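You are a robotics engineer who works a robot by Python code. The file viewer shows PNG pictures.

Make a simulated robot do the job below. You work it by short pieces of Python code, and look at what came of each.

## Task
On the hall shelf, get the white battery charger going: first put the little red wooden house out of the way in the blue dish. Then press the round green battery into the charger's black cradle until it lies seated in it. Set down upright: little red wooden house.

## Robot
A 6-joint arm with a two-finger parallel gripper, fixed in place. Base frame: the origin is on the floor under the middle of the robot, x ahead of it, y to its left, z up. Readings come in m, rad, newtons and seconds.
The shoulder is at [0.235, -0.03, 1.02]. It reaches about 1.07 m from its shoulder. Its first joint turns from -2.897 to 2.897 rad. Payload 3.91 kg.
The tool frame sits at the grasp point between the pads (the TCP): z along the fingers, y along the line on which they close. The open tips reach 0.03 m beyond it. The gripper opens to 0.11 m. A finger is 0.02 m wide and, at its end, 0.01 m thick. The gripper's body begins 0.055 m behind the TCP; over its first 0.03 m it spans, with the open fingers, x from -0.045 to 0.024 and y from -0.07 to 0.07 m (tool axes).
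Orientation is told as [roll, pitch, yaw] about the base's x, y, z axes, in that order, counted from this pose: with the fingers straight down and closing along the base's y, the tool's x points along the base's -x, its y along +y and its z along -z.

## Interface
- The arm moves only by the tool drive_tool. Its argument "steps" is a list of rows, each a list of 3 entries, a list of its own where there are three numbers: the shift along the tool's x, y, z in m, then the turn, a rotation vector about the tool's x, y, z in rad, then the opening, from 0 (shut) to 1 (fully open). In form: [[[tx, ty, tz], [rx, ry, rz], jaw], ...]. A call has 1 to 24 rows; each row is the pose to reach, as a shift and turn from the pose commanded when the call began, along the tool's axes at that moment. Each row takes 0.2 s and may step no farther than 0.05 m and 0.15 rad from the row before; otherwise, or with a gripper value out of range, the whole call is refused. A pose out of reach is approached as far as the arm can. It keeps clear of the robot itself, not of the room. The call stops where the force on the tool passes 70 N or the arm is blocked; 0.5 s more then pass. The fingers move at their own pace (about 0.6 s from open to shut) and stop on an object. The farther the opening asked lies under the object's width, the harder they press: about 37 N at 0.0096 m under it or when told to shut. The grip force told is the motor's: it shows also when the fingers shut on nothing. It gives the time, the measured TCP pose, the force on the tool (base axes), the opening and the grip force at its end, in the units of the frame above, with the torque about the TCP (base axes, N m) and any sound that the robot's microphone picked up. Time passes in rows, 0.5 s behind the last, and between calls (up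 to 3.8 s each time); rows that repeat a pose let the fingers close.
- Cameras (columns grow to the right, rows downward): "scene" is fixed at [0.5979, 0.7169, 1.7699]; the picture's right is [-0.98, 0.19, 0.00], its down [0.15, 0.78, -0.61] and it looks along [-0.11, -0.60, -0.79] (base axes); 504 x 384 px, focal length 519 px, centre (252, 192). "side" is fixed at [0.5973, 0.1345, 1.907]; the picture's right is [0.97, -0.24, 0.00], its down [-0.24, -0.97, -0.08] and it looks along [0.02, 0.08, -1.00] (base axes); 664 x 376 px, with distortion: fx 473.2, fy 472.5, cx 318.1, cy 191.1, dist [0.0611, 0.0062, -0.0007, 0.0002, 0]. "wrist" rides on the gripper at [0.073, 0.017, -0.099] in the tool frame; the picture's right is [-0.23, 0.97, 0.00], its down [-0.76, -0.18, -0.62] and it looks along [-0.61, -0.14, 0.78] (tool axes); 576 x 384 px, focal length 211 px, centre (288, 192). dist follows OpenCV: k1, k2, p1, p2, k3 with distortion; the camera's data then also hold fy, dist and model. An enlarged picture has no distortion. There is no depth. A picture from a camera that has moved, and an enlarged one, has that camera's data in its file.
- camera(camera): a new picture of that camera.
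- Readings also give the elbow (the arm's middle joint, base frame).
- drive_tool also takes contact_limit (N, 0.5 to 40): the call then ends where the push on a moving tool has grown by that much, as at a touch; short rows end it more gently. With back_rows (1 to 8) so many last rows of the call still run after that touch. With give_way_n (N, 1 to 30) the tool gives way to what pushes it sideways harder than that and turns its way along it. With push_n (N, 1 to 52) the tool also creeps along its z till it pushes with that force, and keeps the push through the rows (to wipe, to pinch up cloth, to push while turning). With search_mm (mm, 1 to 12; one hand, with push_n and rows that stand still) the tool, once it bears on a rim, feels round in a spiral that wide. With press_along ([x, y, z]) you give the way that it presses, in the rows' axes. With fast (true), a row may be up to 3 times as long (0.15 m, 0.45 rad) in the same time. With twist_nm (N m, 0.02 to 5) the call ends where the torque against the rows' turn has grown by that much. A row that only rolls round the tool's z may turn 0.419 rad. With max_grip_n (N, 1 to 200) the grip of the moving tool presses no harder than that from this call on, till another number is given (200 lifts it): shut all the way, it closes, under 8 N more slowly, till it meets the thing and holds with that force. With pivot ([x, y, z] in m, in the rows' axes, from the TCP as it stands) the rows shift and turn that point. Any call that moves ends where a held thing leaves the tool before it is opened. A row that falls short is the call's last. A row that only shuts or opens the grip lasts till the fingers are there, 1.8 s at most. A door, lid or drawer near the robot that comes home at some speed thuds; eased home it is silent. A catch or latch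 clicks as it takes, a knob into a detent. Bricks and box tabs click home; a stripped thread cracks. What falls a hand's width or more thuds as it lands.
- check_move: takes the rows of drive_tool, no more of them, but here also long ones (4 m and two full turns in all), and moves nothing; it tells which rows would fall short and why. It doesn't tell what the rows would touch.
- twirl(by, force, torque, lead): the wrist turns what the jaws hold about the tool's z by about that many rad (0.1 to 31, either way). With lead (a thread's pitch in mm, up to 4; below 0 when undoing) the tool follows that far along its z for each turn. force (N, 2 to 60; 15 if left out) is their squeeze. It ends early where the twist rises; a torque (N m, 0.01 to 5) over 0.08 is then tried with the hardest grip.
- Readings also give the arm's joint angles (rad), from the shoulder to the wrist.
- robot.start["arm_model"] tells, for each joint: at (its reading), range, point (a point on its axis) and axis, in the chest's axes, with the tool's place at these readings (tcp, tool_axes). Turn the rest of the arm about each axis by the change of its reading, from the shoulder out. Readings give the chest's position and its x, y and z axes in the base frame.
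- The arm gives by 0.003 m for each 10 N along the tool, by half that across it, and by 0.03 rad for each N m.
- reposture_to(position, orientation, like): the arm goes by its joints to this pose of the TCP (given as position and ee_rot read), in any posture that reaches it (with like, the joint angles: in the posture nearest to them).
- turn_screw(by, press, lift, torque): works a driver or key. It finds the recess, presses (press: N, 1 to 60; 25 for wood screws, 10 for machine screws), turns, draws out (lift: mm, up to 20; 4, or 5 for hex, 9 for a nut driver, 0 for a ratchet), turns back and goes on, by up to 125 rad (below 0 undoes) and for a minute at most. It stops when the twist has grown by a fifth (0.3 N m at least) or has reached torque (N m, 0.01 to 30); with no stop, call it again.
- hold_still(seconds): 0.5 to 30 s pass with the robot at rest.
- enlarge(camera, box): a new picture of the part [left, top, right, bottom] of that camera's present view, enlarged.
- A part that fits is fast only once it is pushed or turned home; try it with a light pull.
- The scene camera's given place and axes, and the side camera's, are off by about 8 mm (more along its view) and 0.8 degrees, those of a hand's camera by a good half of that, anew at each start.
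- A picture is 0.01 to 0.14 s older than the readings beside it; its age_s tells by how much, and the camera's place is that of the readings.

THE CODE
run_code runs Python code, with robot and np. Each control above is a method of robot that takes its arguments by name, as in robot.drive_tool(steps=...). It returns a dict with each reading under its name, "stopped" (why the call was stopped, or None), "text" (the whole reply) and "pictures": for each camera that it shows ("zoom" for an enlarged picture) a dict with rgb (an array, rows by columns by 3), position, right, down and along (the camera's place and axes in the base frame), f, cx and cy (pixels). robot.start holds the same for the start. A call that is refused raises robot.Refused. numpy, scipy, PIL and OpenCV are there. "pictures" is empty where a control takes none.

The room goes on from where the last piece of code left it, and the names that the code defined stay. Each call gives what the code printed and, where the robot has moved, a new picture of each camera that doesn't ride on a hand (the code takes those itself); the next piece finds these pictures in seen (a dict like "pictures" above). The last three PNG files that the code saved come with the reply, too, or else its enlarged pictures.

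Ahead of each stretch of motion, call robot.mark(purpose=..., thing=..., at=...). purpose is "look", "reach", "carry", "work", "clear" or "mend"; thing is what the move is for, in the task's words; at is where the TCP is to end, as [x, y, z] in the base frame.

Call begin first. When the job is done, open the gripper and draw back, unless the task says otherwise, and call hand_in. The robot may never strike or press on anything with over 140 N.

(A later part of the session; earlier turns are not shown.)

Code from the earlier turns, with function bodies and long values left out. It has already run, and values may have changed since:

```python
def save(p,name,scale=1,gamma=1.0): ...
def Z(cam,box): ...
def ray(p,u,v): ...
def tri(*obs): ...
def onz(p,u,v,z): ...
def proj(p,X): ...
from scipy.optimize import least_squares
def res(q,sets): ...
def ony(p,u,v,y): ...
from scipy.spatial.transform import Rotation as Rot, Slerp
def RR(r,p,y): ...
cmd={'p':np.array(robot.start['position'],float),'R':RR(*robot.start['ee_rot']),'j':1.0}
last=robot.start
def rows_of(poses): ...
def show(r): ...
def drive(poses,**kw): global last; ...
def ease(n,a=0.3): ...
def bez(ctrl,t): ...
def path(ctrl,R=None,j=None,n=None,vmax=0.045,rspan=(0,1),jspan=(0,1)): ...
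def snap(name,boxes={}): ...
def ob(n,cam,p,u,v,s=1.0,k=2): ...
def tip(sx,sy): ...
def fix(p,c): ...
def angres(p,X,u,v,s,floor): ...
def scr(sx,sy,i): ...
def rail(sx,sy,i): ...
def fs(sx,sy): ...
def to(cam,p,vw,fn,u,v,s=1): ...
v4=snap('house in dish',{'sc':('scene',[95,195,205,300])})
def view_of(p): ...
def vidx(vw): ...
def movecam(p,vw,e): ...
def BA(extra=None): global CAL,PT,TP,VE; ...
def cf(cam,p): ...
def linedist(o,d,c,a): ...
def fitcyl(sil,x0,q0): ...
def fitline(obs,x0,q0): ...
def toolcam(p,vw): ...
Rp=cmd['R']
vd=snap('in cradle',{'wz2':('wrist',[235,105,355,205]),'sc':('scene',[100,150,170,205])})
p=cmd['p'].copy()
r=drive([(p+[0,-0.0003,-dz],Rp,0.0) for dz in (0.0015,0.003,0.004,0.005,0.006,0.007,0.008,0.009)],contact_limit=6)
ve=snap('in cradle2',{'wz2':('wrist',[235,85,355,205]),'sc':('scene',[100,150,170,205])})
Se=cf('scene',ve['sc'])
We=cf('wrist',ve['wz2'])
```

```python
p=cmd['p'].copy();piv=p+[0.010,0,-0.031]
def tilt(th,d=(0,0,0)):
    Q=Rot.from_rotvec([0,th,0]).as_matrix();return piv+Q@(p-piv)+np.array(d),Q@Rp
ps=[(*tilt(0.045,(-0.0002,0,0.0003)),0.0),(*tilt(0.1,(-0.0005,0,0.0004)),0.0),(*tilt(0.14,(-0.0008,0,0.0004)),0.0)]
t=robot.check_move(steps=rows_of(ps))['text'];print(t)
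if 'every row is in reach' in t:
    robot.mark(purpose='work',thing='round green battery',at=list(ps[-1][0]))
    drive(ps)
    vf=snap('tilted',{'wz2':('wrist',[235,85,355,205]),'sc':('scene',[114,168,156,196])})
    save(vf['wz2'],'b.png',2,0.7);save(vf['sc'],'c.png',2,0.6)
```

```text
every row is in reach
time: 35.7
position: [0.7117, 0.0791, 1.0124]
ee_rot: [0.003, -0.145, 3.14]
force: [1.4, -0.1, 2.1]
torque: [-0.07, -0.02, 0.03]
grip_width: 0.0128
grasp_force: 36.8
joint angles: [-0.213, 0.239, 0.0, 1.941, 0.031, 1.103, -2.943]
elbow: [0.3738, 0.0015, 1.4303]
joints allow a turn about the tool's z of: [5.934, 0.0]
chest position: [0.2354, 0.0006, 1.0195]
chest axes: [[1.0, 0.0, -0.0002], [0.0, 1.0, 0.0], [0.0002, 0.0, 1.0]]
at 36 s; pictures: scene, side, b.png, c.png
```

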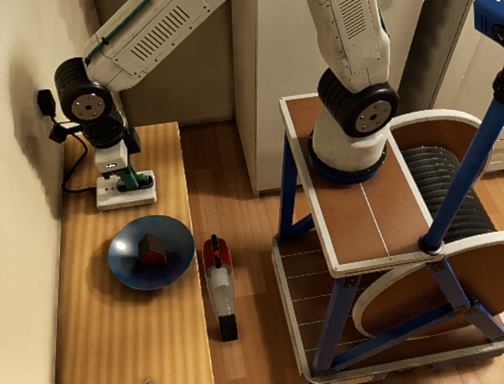

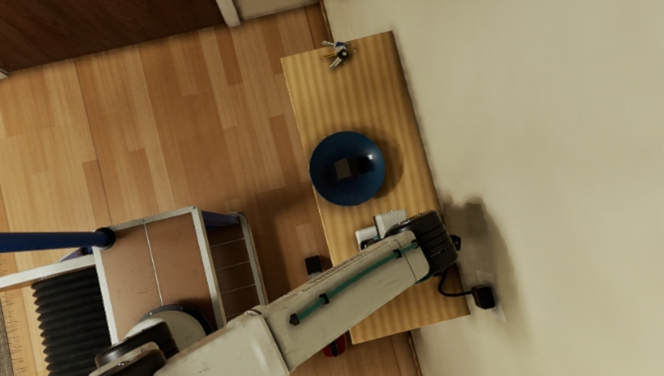

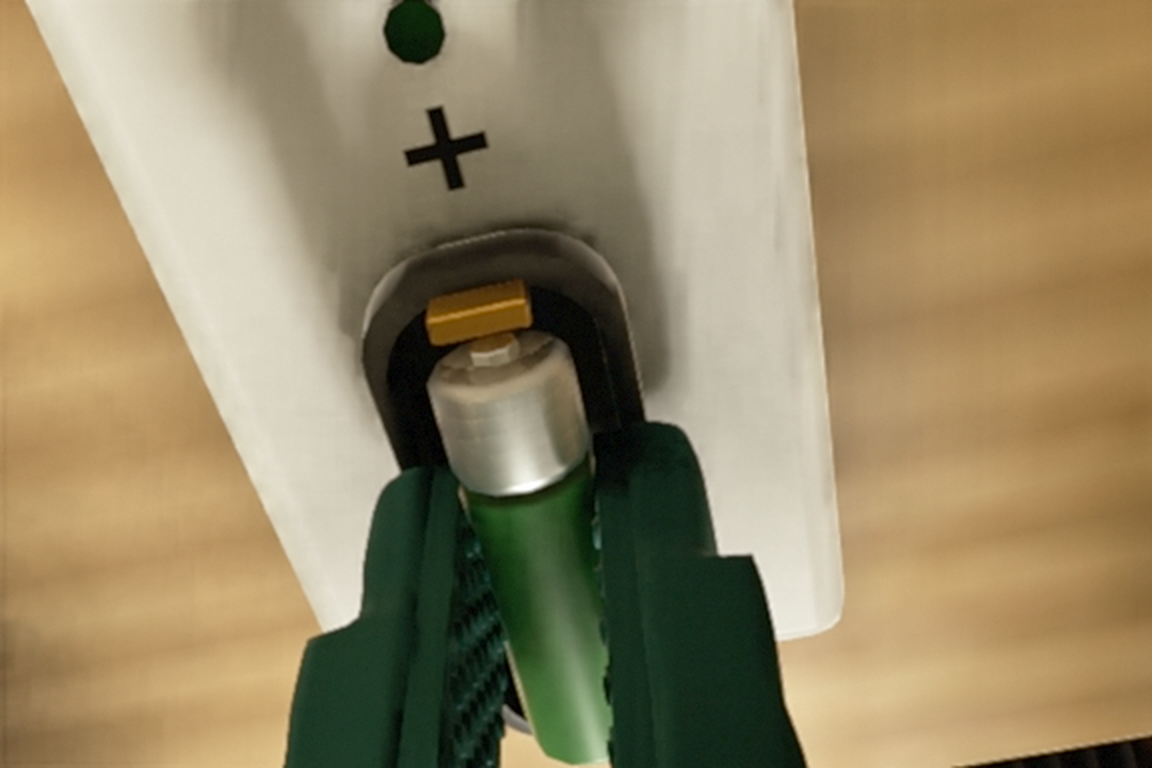

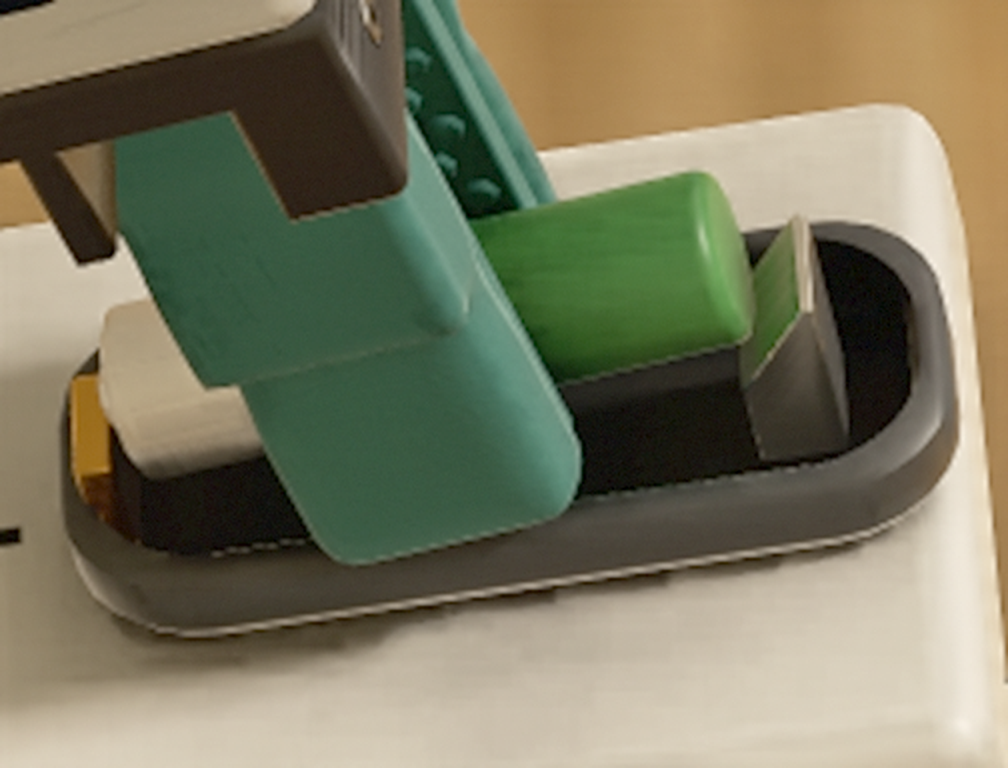

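```python
p=cmd['p'].copy();Rt=cmd['R']
top=np.array([0.7065,0.0793,1.037])
robot.mark(purpose='clear',thing='round green battery',at=list(top))
drive([(p+[0,0,0.0005],Rt,0.19),(p+[0,0,0.0005],Rt,0.19)])
vg=snap('released',{'wz2':('wrist',[235,85,355,205]),'sc':('scene',[114,168,156,196])})
if last['grip_width']>0.018:
    drive(path([top],R=Rp,j=0.19,n=4))
vh=snap('above',{'wz2':('wrist',[235,75,355,205]),'sc':('scene',[110,160,158,196])})
save(vg['sc'],'a.png',2,0.6);save(vh['wz2'],'b.png',2,0.7);save(vh['sc'],'c.png',2,0.6)
```

```text
time: 36.6
position: [0.7116, 0.0793, 1.0124]
ee_rot: [0.002, -0.145, 3.14]
force: [0.0, 0.9, 0.5]
torque: [0.04, -0.01, -0.01]
grip_width: 0.0209
grasp_force: 0.3
joint angles: [-0.213, 0.239, 0.0, 1.941, 0.031, 1.103, -2.943]
elbow: [0.3738, 0.0015, 1.4303]
joints allow a turn about the tool's z of: [5.934, 0.0]
chest position: [0.2353, 0.0005, 1.0195]
chest axes: [[1.0, 0.0, -0.0001], [0.0, 1.0, 0.0], [0.0001, 0.0, 1.0]]
time: 37.9
position: [0.7061, 0.0805, 1.0364]
ee_rot: [0.001, -0.006, 3.139]
force: [1.1, -0.4, -1.4]
torque: [-0.02, 0.02, 0.01]
grip_width: 0.0208
grasp_force: 0.0
joint angles: [-0.232, 0.141, 0.0, 2.004, -0.002, 1.004, -2.908]
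elbow: [0.3328, -0.0051, 1.4385]
joints allow a turn about the tool's z of: [5.934, 0.0]
chest position: [0.2353, 0.0005, 1.0195]
chest axes: [[1.0, 0.0, -0.0001], [0.0, 1.0, 0.0], [0.0001, 0.0, 1.0]]
at 38 s; pictures: scene, side, a.png, b.png, c.png
```

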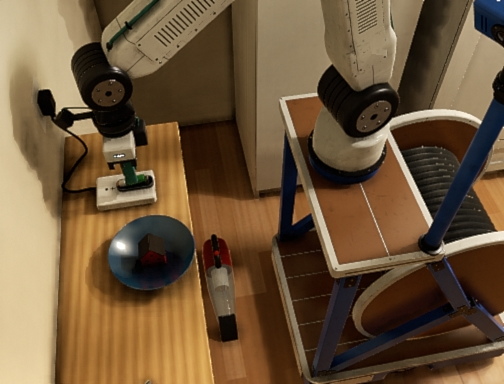

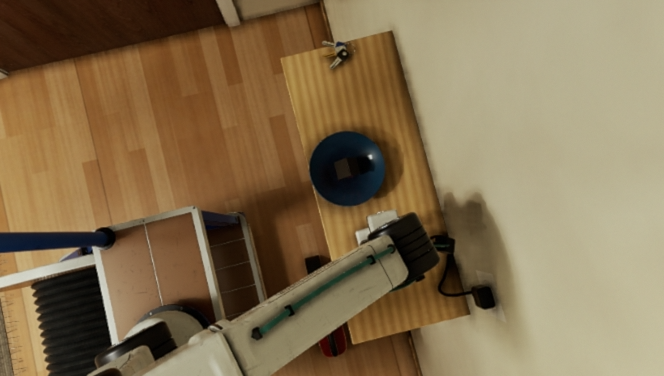

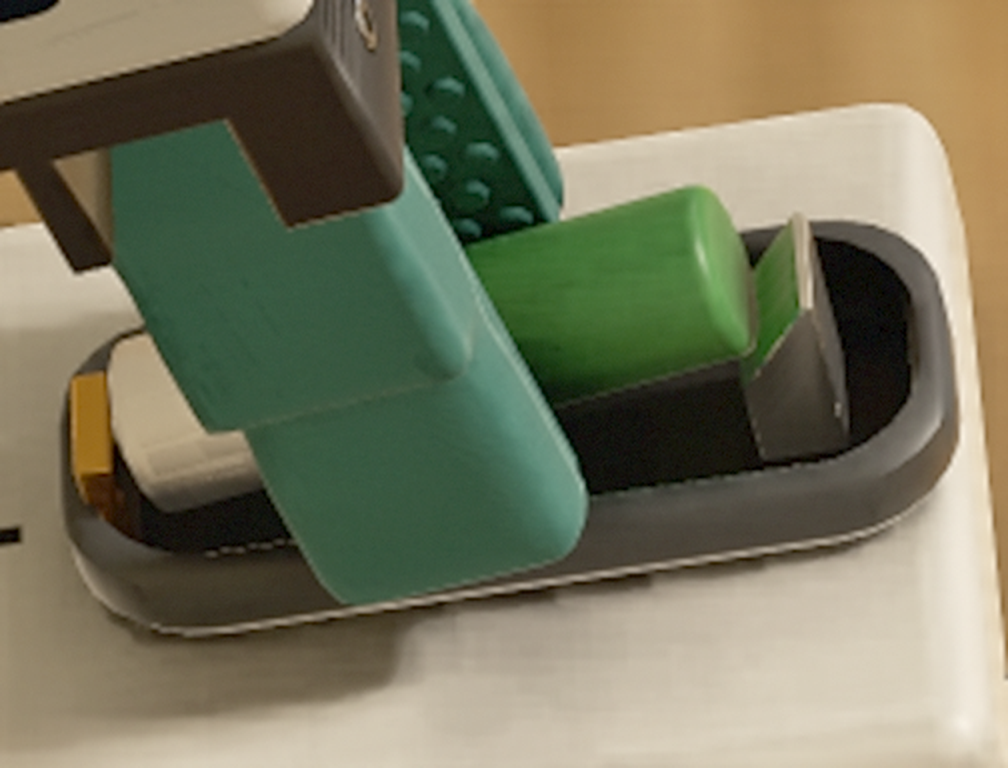

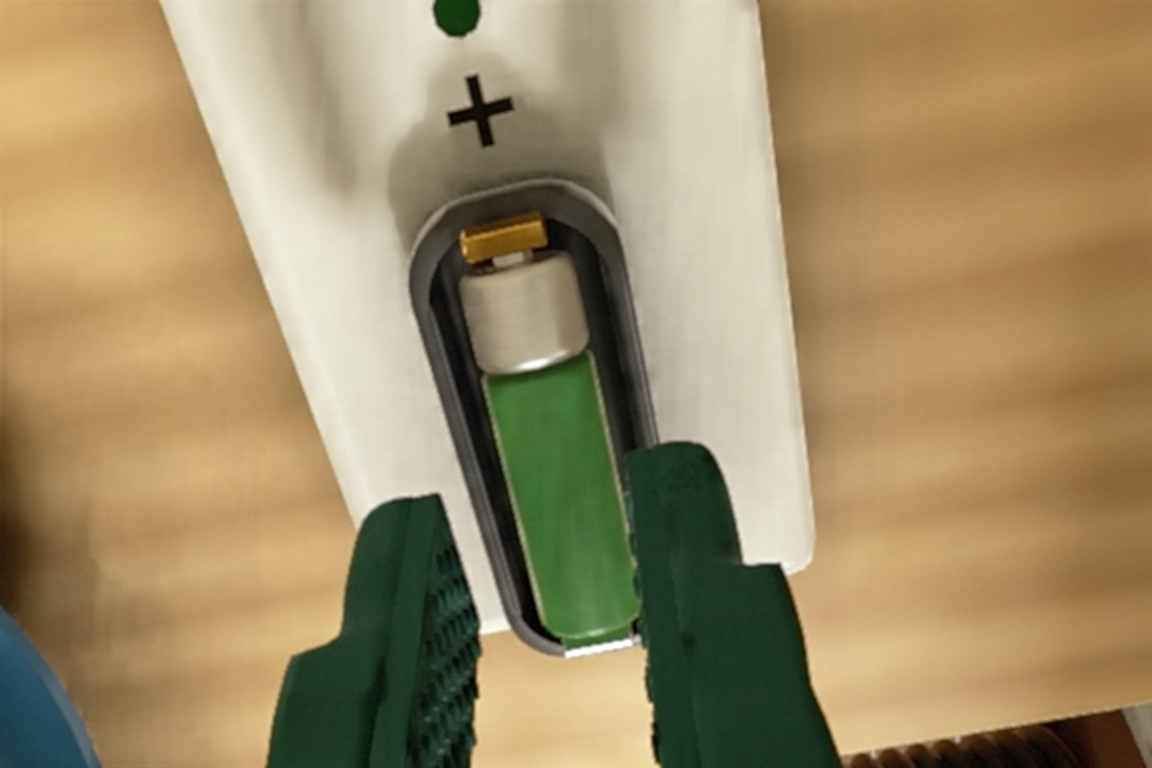

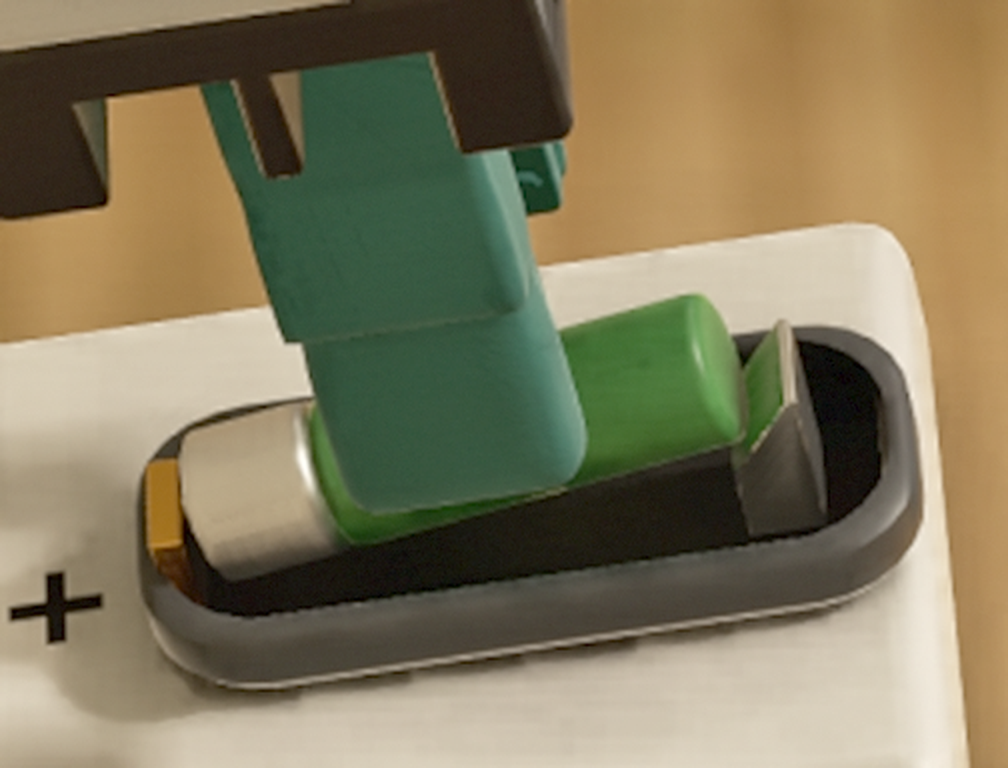

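```python
pr=np.array([0.705,0.0792,1.017])
robot.mark(purpose='work',thing='round green battery',at=list(pr))
drive([(np.array([pr[0],pr[1],1.035]),Rp,0.0)])
r=drive([(np.array([pr[0],pr[1],z]),Rp,0.0) for z in (1.031,1.028,1.0255,1.023,1.021,1.019,1.0175,1.016,1.0145,1.013,1.0115,1.010)],contact_limit=14)
if r['stopped']: cmd.update(p=np.array([pr[0],pr[1],r['position'][2]]),R=Rp)
vi=snap('pressed',{'wz2':('wrist',[235,70,355,205]),'sc':('scene',[100,160,160,200])})
save(vi['wz2'],'b.png',2,0.7);save(vi['sc'],'c.png',2,0.6)
```

```text
time: 38.6
position: [0.7056, 0.0803, 1.0352]
ee_rot: [-0.003, 0.0, 3.14]
force: [1.1, 0.3, 0.0]
torque: [-0.01, 0.02, -0.02]
grip_width: 0.0001
grasp_force: 28.7
joint angles: [-0.23, 0.136, 0.0, 2.014, 0.002, 0.99, -2.911]
elbow: [0.332, -0.006, 1.4409]
joints allow a turn about the tool's z of: [5.934, 0.0]
chest position: [0.2353, 0.0005, 1.0195]
chest axes: [[1.0, 0.0, -0.0001], [0.0, 1.0, 0.0], [0.0001, 0.0, 1.0]]
time: 41.1
position: [0.7048, 0.0799, 1.0212]
ee_rot: [-0.002, -0.002, 3.14]
force: [-1.9, -1.0, 2.0]
torque: [0.01, 0.04, -0.06]
grip_width: 0.0001
grasp_force: 28.5
joint angles: [-0.229, 0.15, 0.0, 2.032, 0.003, 0.96, -2.913]
elbow: [0.3378, -0.0049, 1.4416]
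joints allow a turn about the tool's z of: [5.934, 0.0]
chest position: [0.2352, 0.0005, 1.0195]
chest axes: [[1.0, 0.0, 0.0], [0.0, 1.0, 0.0], [0.0, 0.0, 1.0]]
stopped in row 10: the force on the tool changed by as much as was asked; the commanded pose now lies on the row's line, as far along as the tool got
at 41 s; pictures: scene, side, b.png, c.png
```

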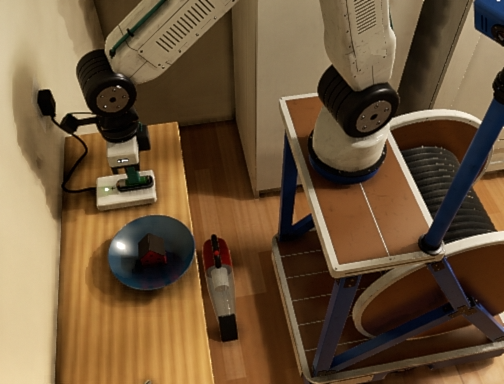

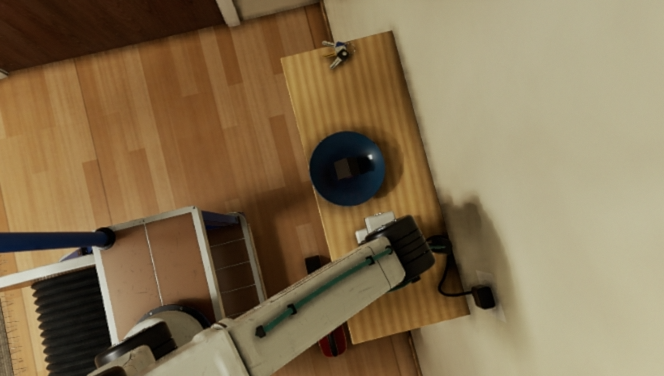

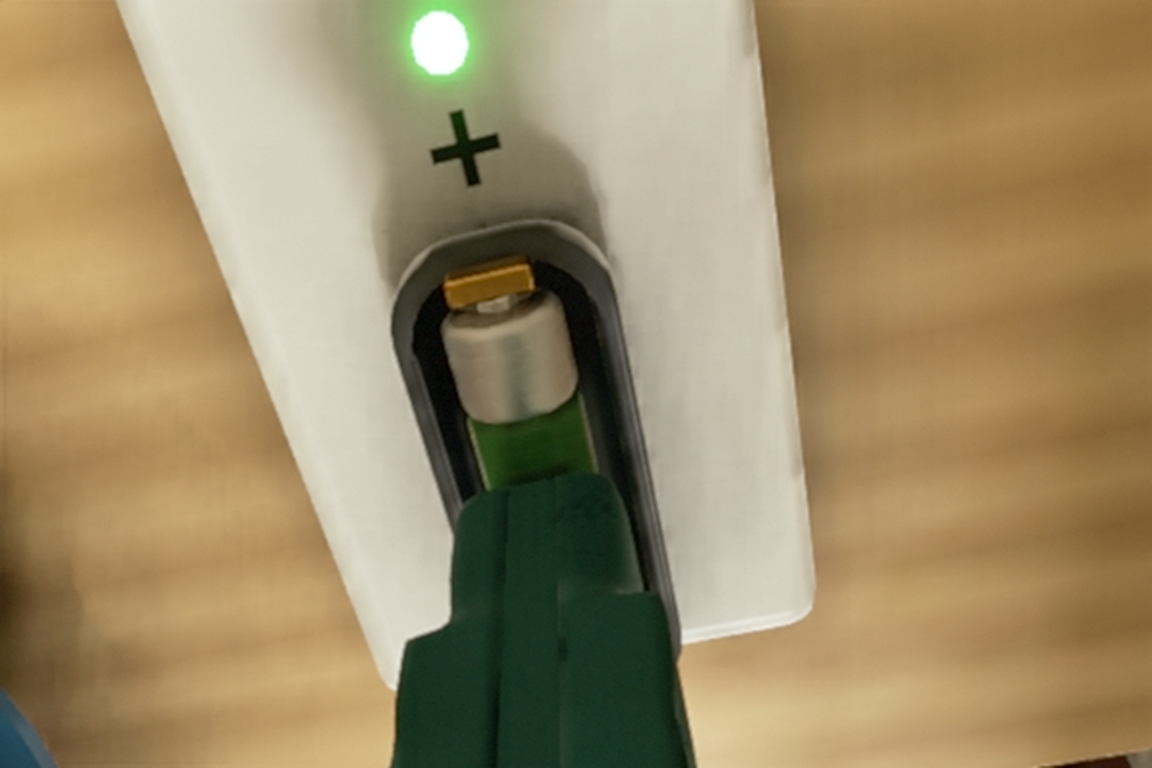

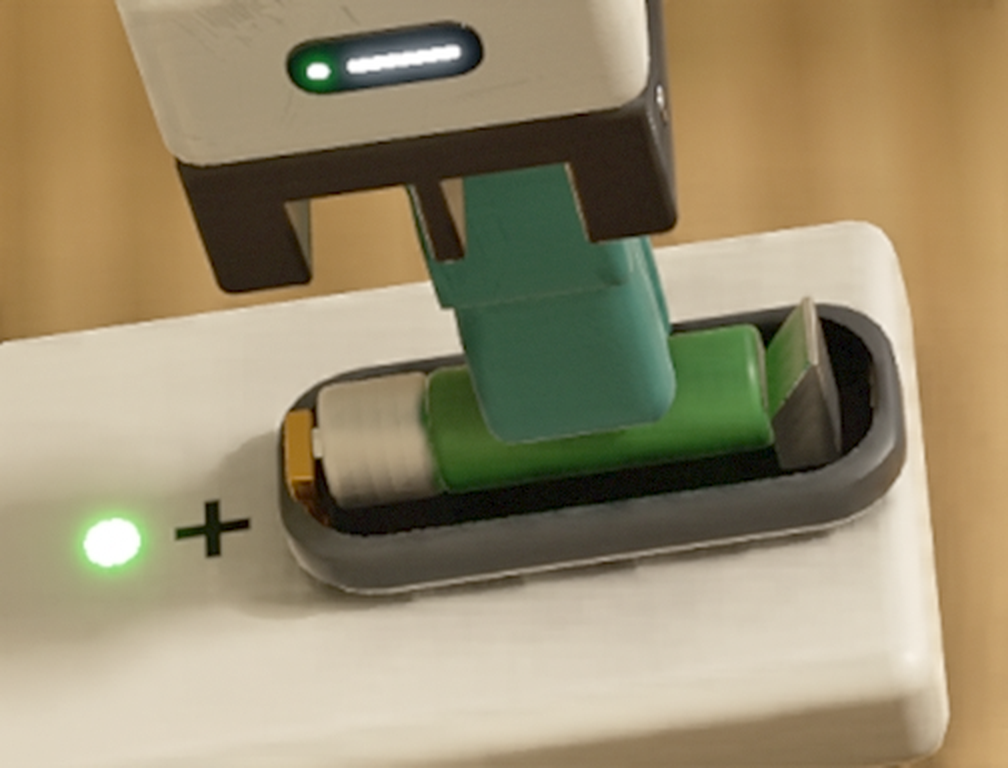

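```python
Si=cf('scene',vi['sc']);Wi=cf('wrist',vi['wz2'])
sil=[(Si,335/2,383/2),(Si,415/2,373/2),(Si,680/2,333/2),(Si,745/2,324/2),(Si,350/2,507/2),(Si,450/2,492/2),(Si,762/2,447/2),(Wi,442/2,335/2),(Wi,483/2,485/2),(Wi,564/2,310/2),(Wi,598/2,468/2)]
q,e=fitcyl(sil,0.709,[0.079,0.982,0,0,0.007]);print('cyl',q,e)
print('nub',ony(Si,315/2,441/2,q[0]),'plus',onz(Si,212/2,529/2,0.9724),onz(Wi,465/2,149/2,0.9724))
print('slopes',(324-383)/(745-335),(447-507)/(762-350))
```

```text
cyl [ 0.0806  0.985  -0.0096 -0.012   0.0071] [-0.0001 -0.0002 -0.     -0.0001 -0.0001 -0.0001 -0.0001  0.0001  0.0002
  0.0002  0.0002]
nub [0.7339 0.0806 0.9864] plus [0.7483 0.0796 0.9724] [0.7467 0.0811 0.9724]
slopes -0.14390243902439023 -0.14563106796116504
at 41 s; pictures: none, as the robot has not moved
```

```python
vi['s2']=Z('scene',[114,168,156,196]);vi['w3']=Z('wrist',[255,100,320,165])
Si2=cf('scene',vi['s2'])
sh=np.array([-0.0006,0,0])
obsW=[(PT['plus']+sh,465,149),(PT['led']+sh,440,42),(PT['gold']+sh,491,288)]
def mv(p,d): q=dict(p);q['position']=p['position']+d;return q
s=least_squares(lambda d:np.r_[np.concatenate([proj(mv(Wi,d),X)-[u/2,v/2] for X,u,v in obsW]),d/0.002],np.zeros(3),x_scale=0.001);print(s.x,s.fun)
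Wi2=mv(Wi,s.x)
sil2=[(Wi2 if p is Wi else p,u,v) for p,u,v in sil]
q,e=fitcyl(sil2,0.709,[0.079,0.982,0,0,0.007]);print('cyl',q,e)
# the tilted rest state, for comparison
Sh=cf('scene',vh['sc'])
for nm,(a,b) in {'plus end':((190,432),(232,580)),'minus end':((688,293),(738,443))}.items():
    print('tilted',nm,ony(Sh,(a[0]+b[0])/4,(a[1]+b[1])/4,0.0792))
for nm,(a,b) in {'plus end':((325,384),(342,508)),'minus end':((755,323),(770,446))}.items():
    print('now',nm,ony(Si,(a[0]+b[0])/4,(a[1]+b[1])/4,0.0792))
save(vi['s2'],'a.png',2,0.45);save(vi['w3'],'b.png',2,0.45);save(v4['wc']['rgb'][130:370,90:460],'c.png',3,0.4)
```

```text
[ 0.0014 -0.0013 -0.0008] [ 0.5521 -0.3277 -0.0721  0.1827 -0.415   0.0327  0.6916 -0.6405 -0.3861]
cyl [ 0.0794  0.9835 -0.0096 -0.0118  0.0071] [-0.0001 -0.0002 -0.     -0.0001 -0.0001 -0.0002 -0.0001  0.0001  0.0002
  0.0002  0.0002]
tilted plus end [0.7322 0.0792 0.983 ]
tilted minus end [0.6856 0.0792 0.9921]
now plus end [0.7324 0.0792 0.9834]
now minus end [0.6843 0.0792 0.9833]
at 41 s; pictures: a.png, b.png, c.png
```

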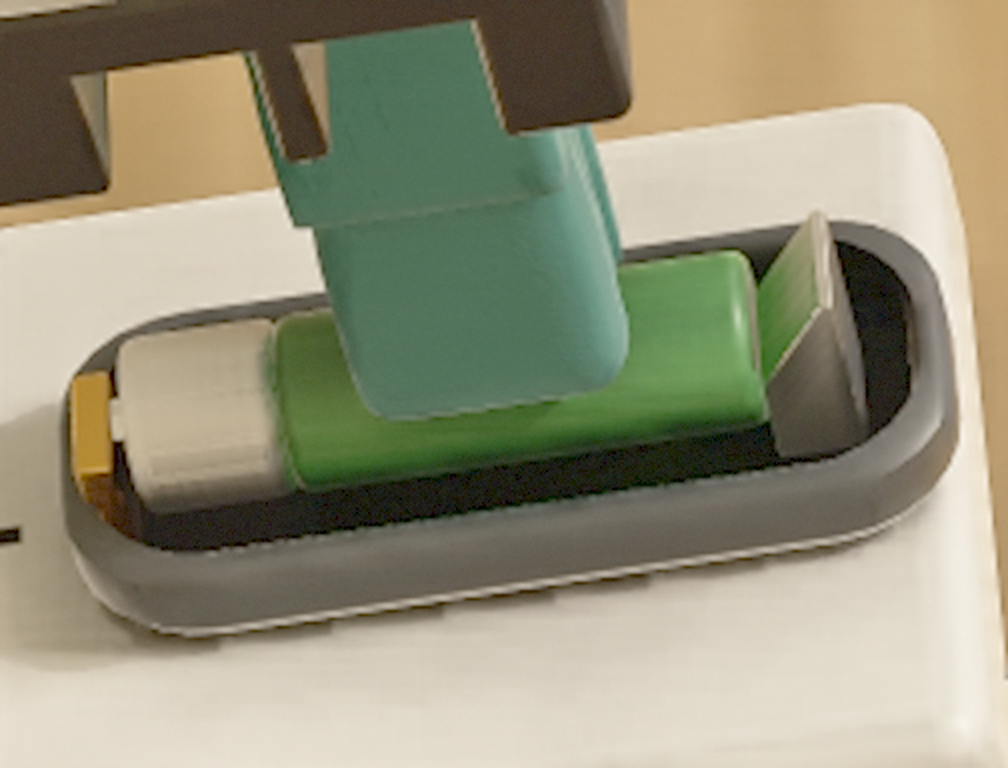

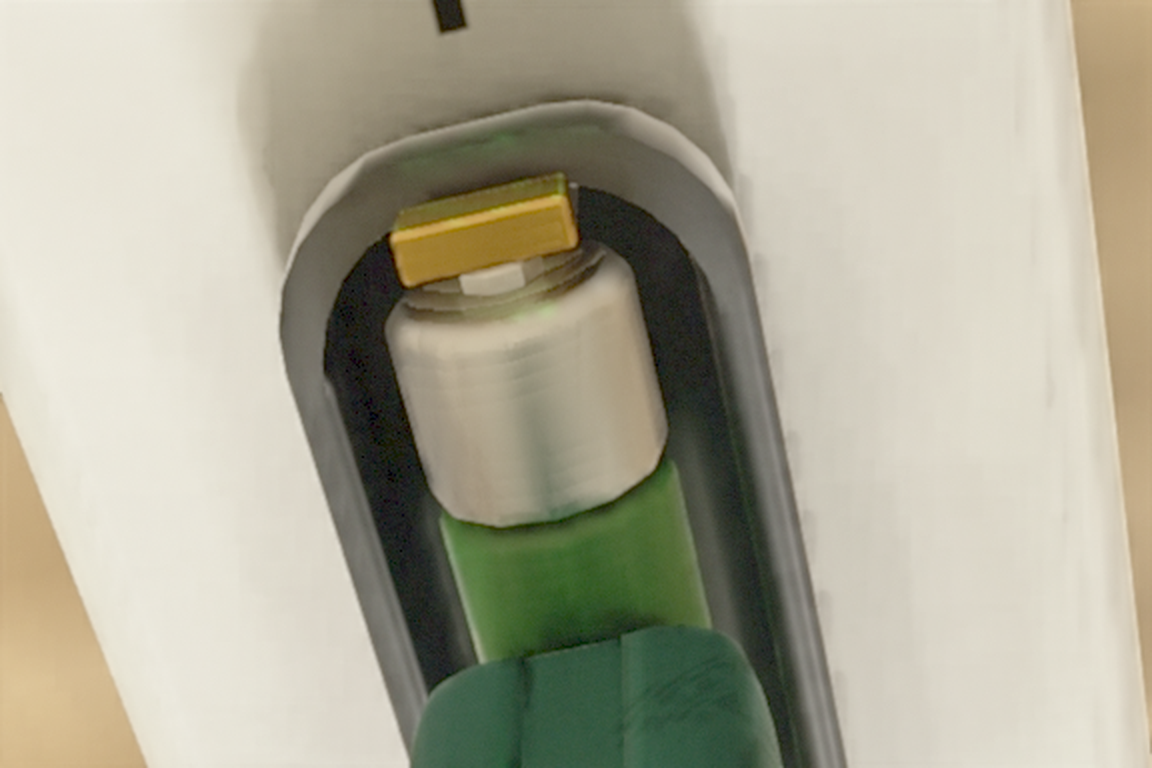

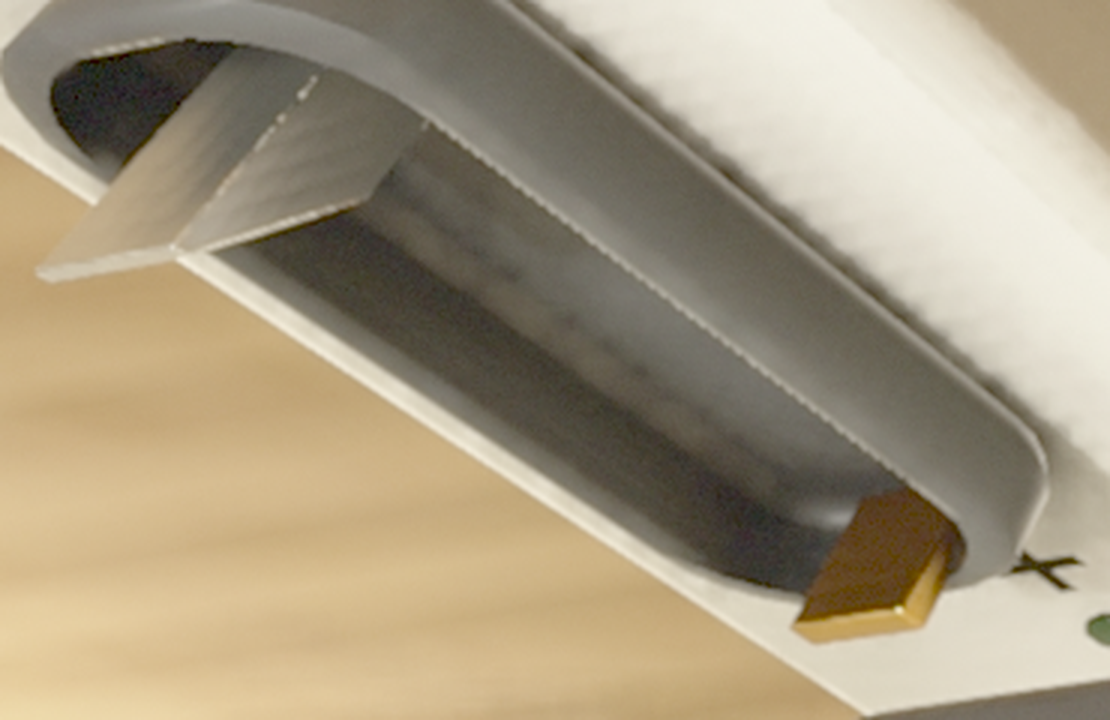

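```python
p=cmd['p'].copy();end=np.array([0.64,0.07,1.15])
ps=path([p+[0,0,0.08],end],j=1.0,n=7,jspan=(0.2,0.9))
t=robot.check_move(steps=rows_of(ps))['text'];print(t)
if 'every row is in reach' in t:
    robot.mark(purpose='clear',thing='round green battery',at=list(end))
    drive(ps)
K1=Z('scene',[90,160,165,215]);K2=Z('scene',[95,205,205,300]);K3=Z('side',[280,30,480,280])
save(K1,'a.png',2,0.6);save(K2,'b.png',2,0.6);save(K3,'c.png',2,0.7)
```

```text
every row is in reach
time: 43.0
position: [0.637, 0.0707, 1.149]
ee_rot: [-0.005, -0.003, 3.142]
force: [0.4, -0.4, -0.4]
torque: [0.02, 0.0, -0.03]
grip_width: 0.1095
grasp_force: 0.0
joint angles: [-0.243, -0.108, 0.0, 2.002, 0.005, 1.248, -2.901]
elbow: [0.2312, -0.0333, 1.451]
joints allow a turn about the tool's z of: [5.76, 0.0]
chest position: [0.2353, 0.0005, 1.0195]
chest axes: [[1.0, 0.0, -0.0001], [0.0, 1.0, 0.0], [0.0001, 0.0, 1.0]]
at 43 s; pictures: scene, side, a.png, b.png, c.png
```

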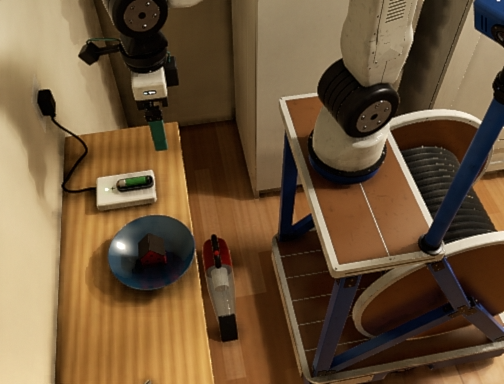

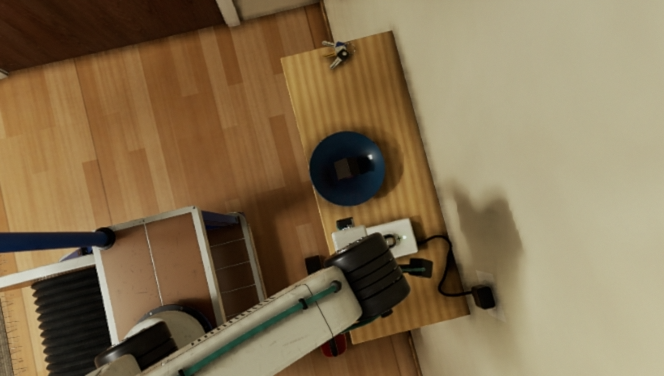

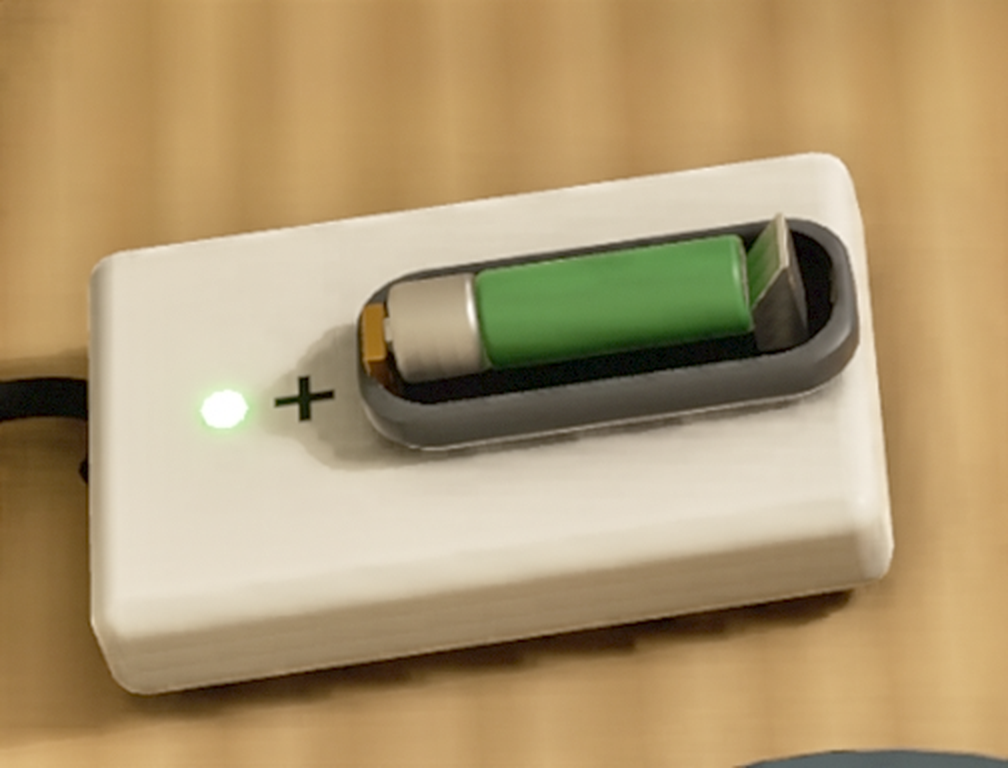

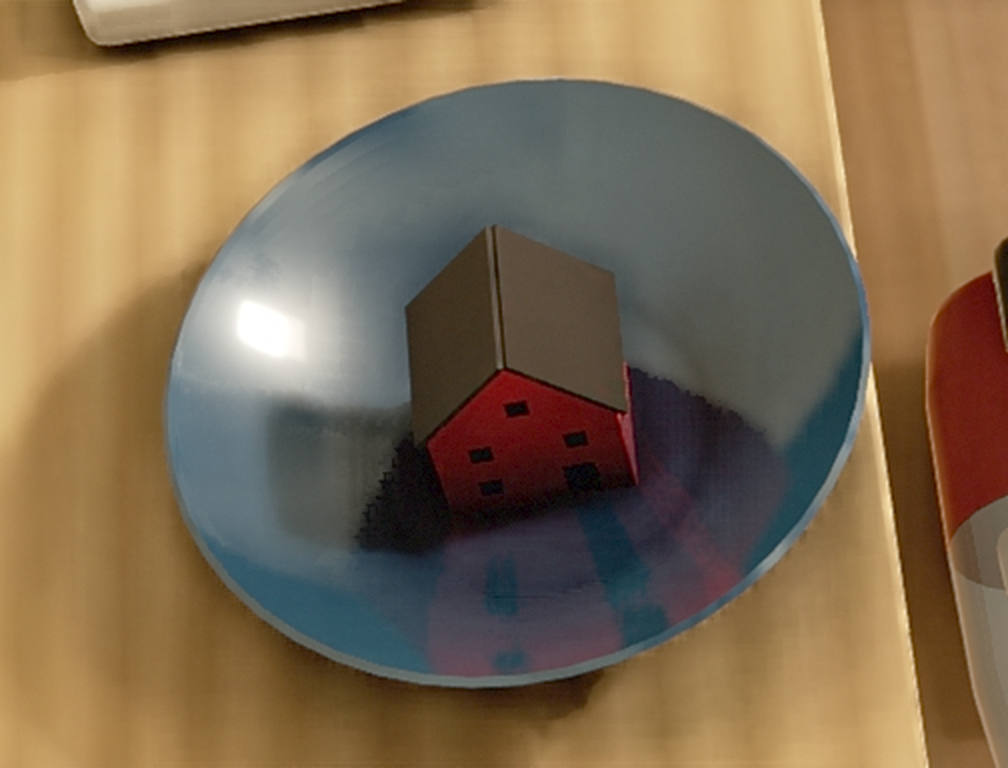

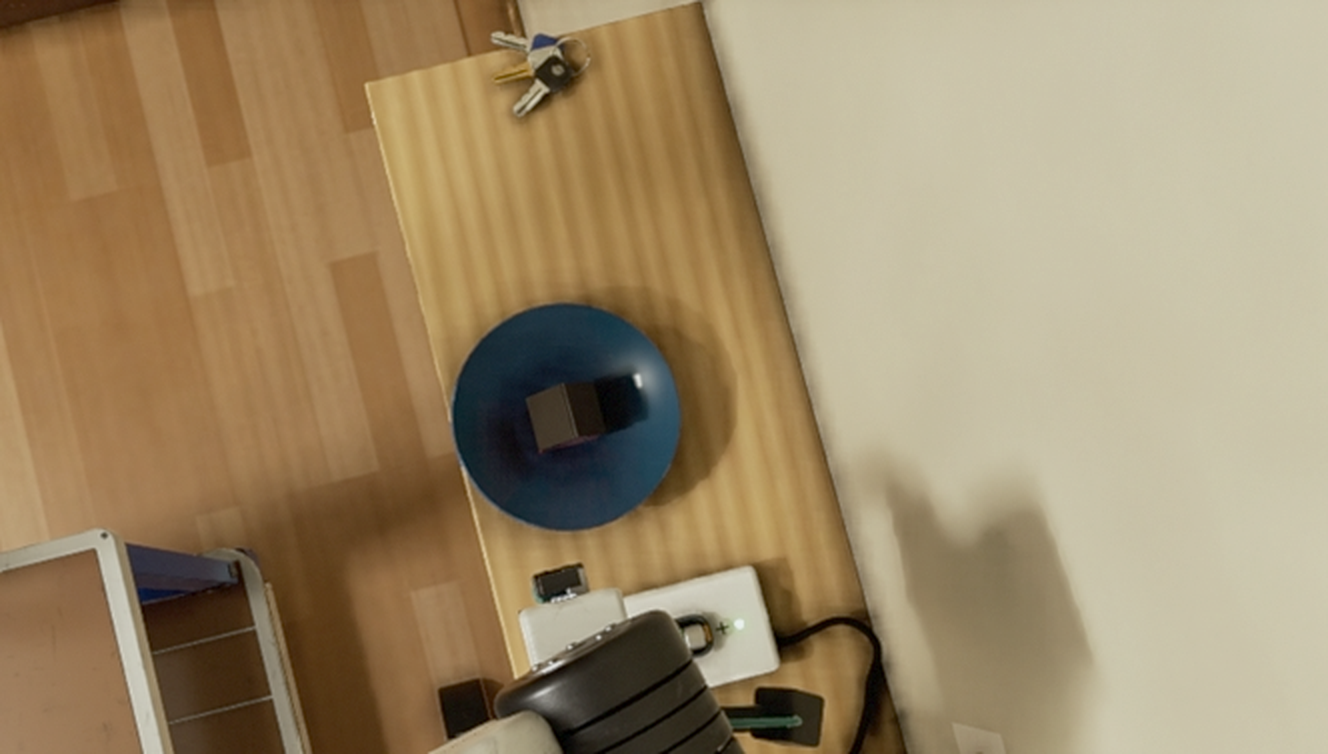

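Request:
hand_in()

```text
Handed in.
```

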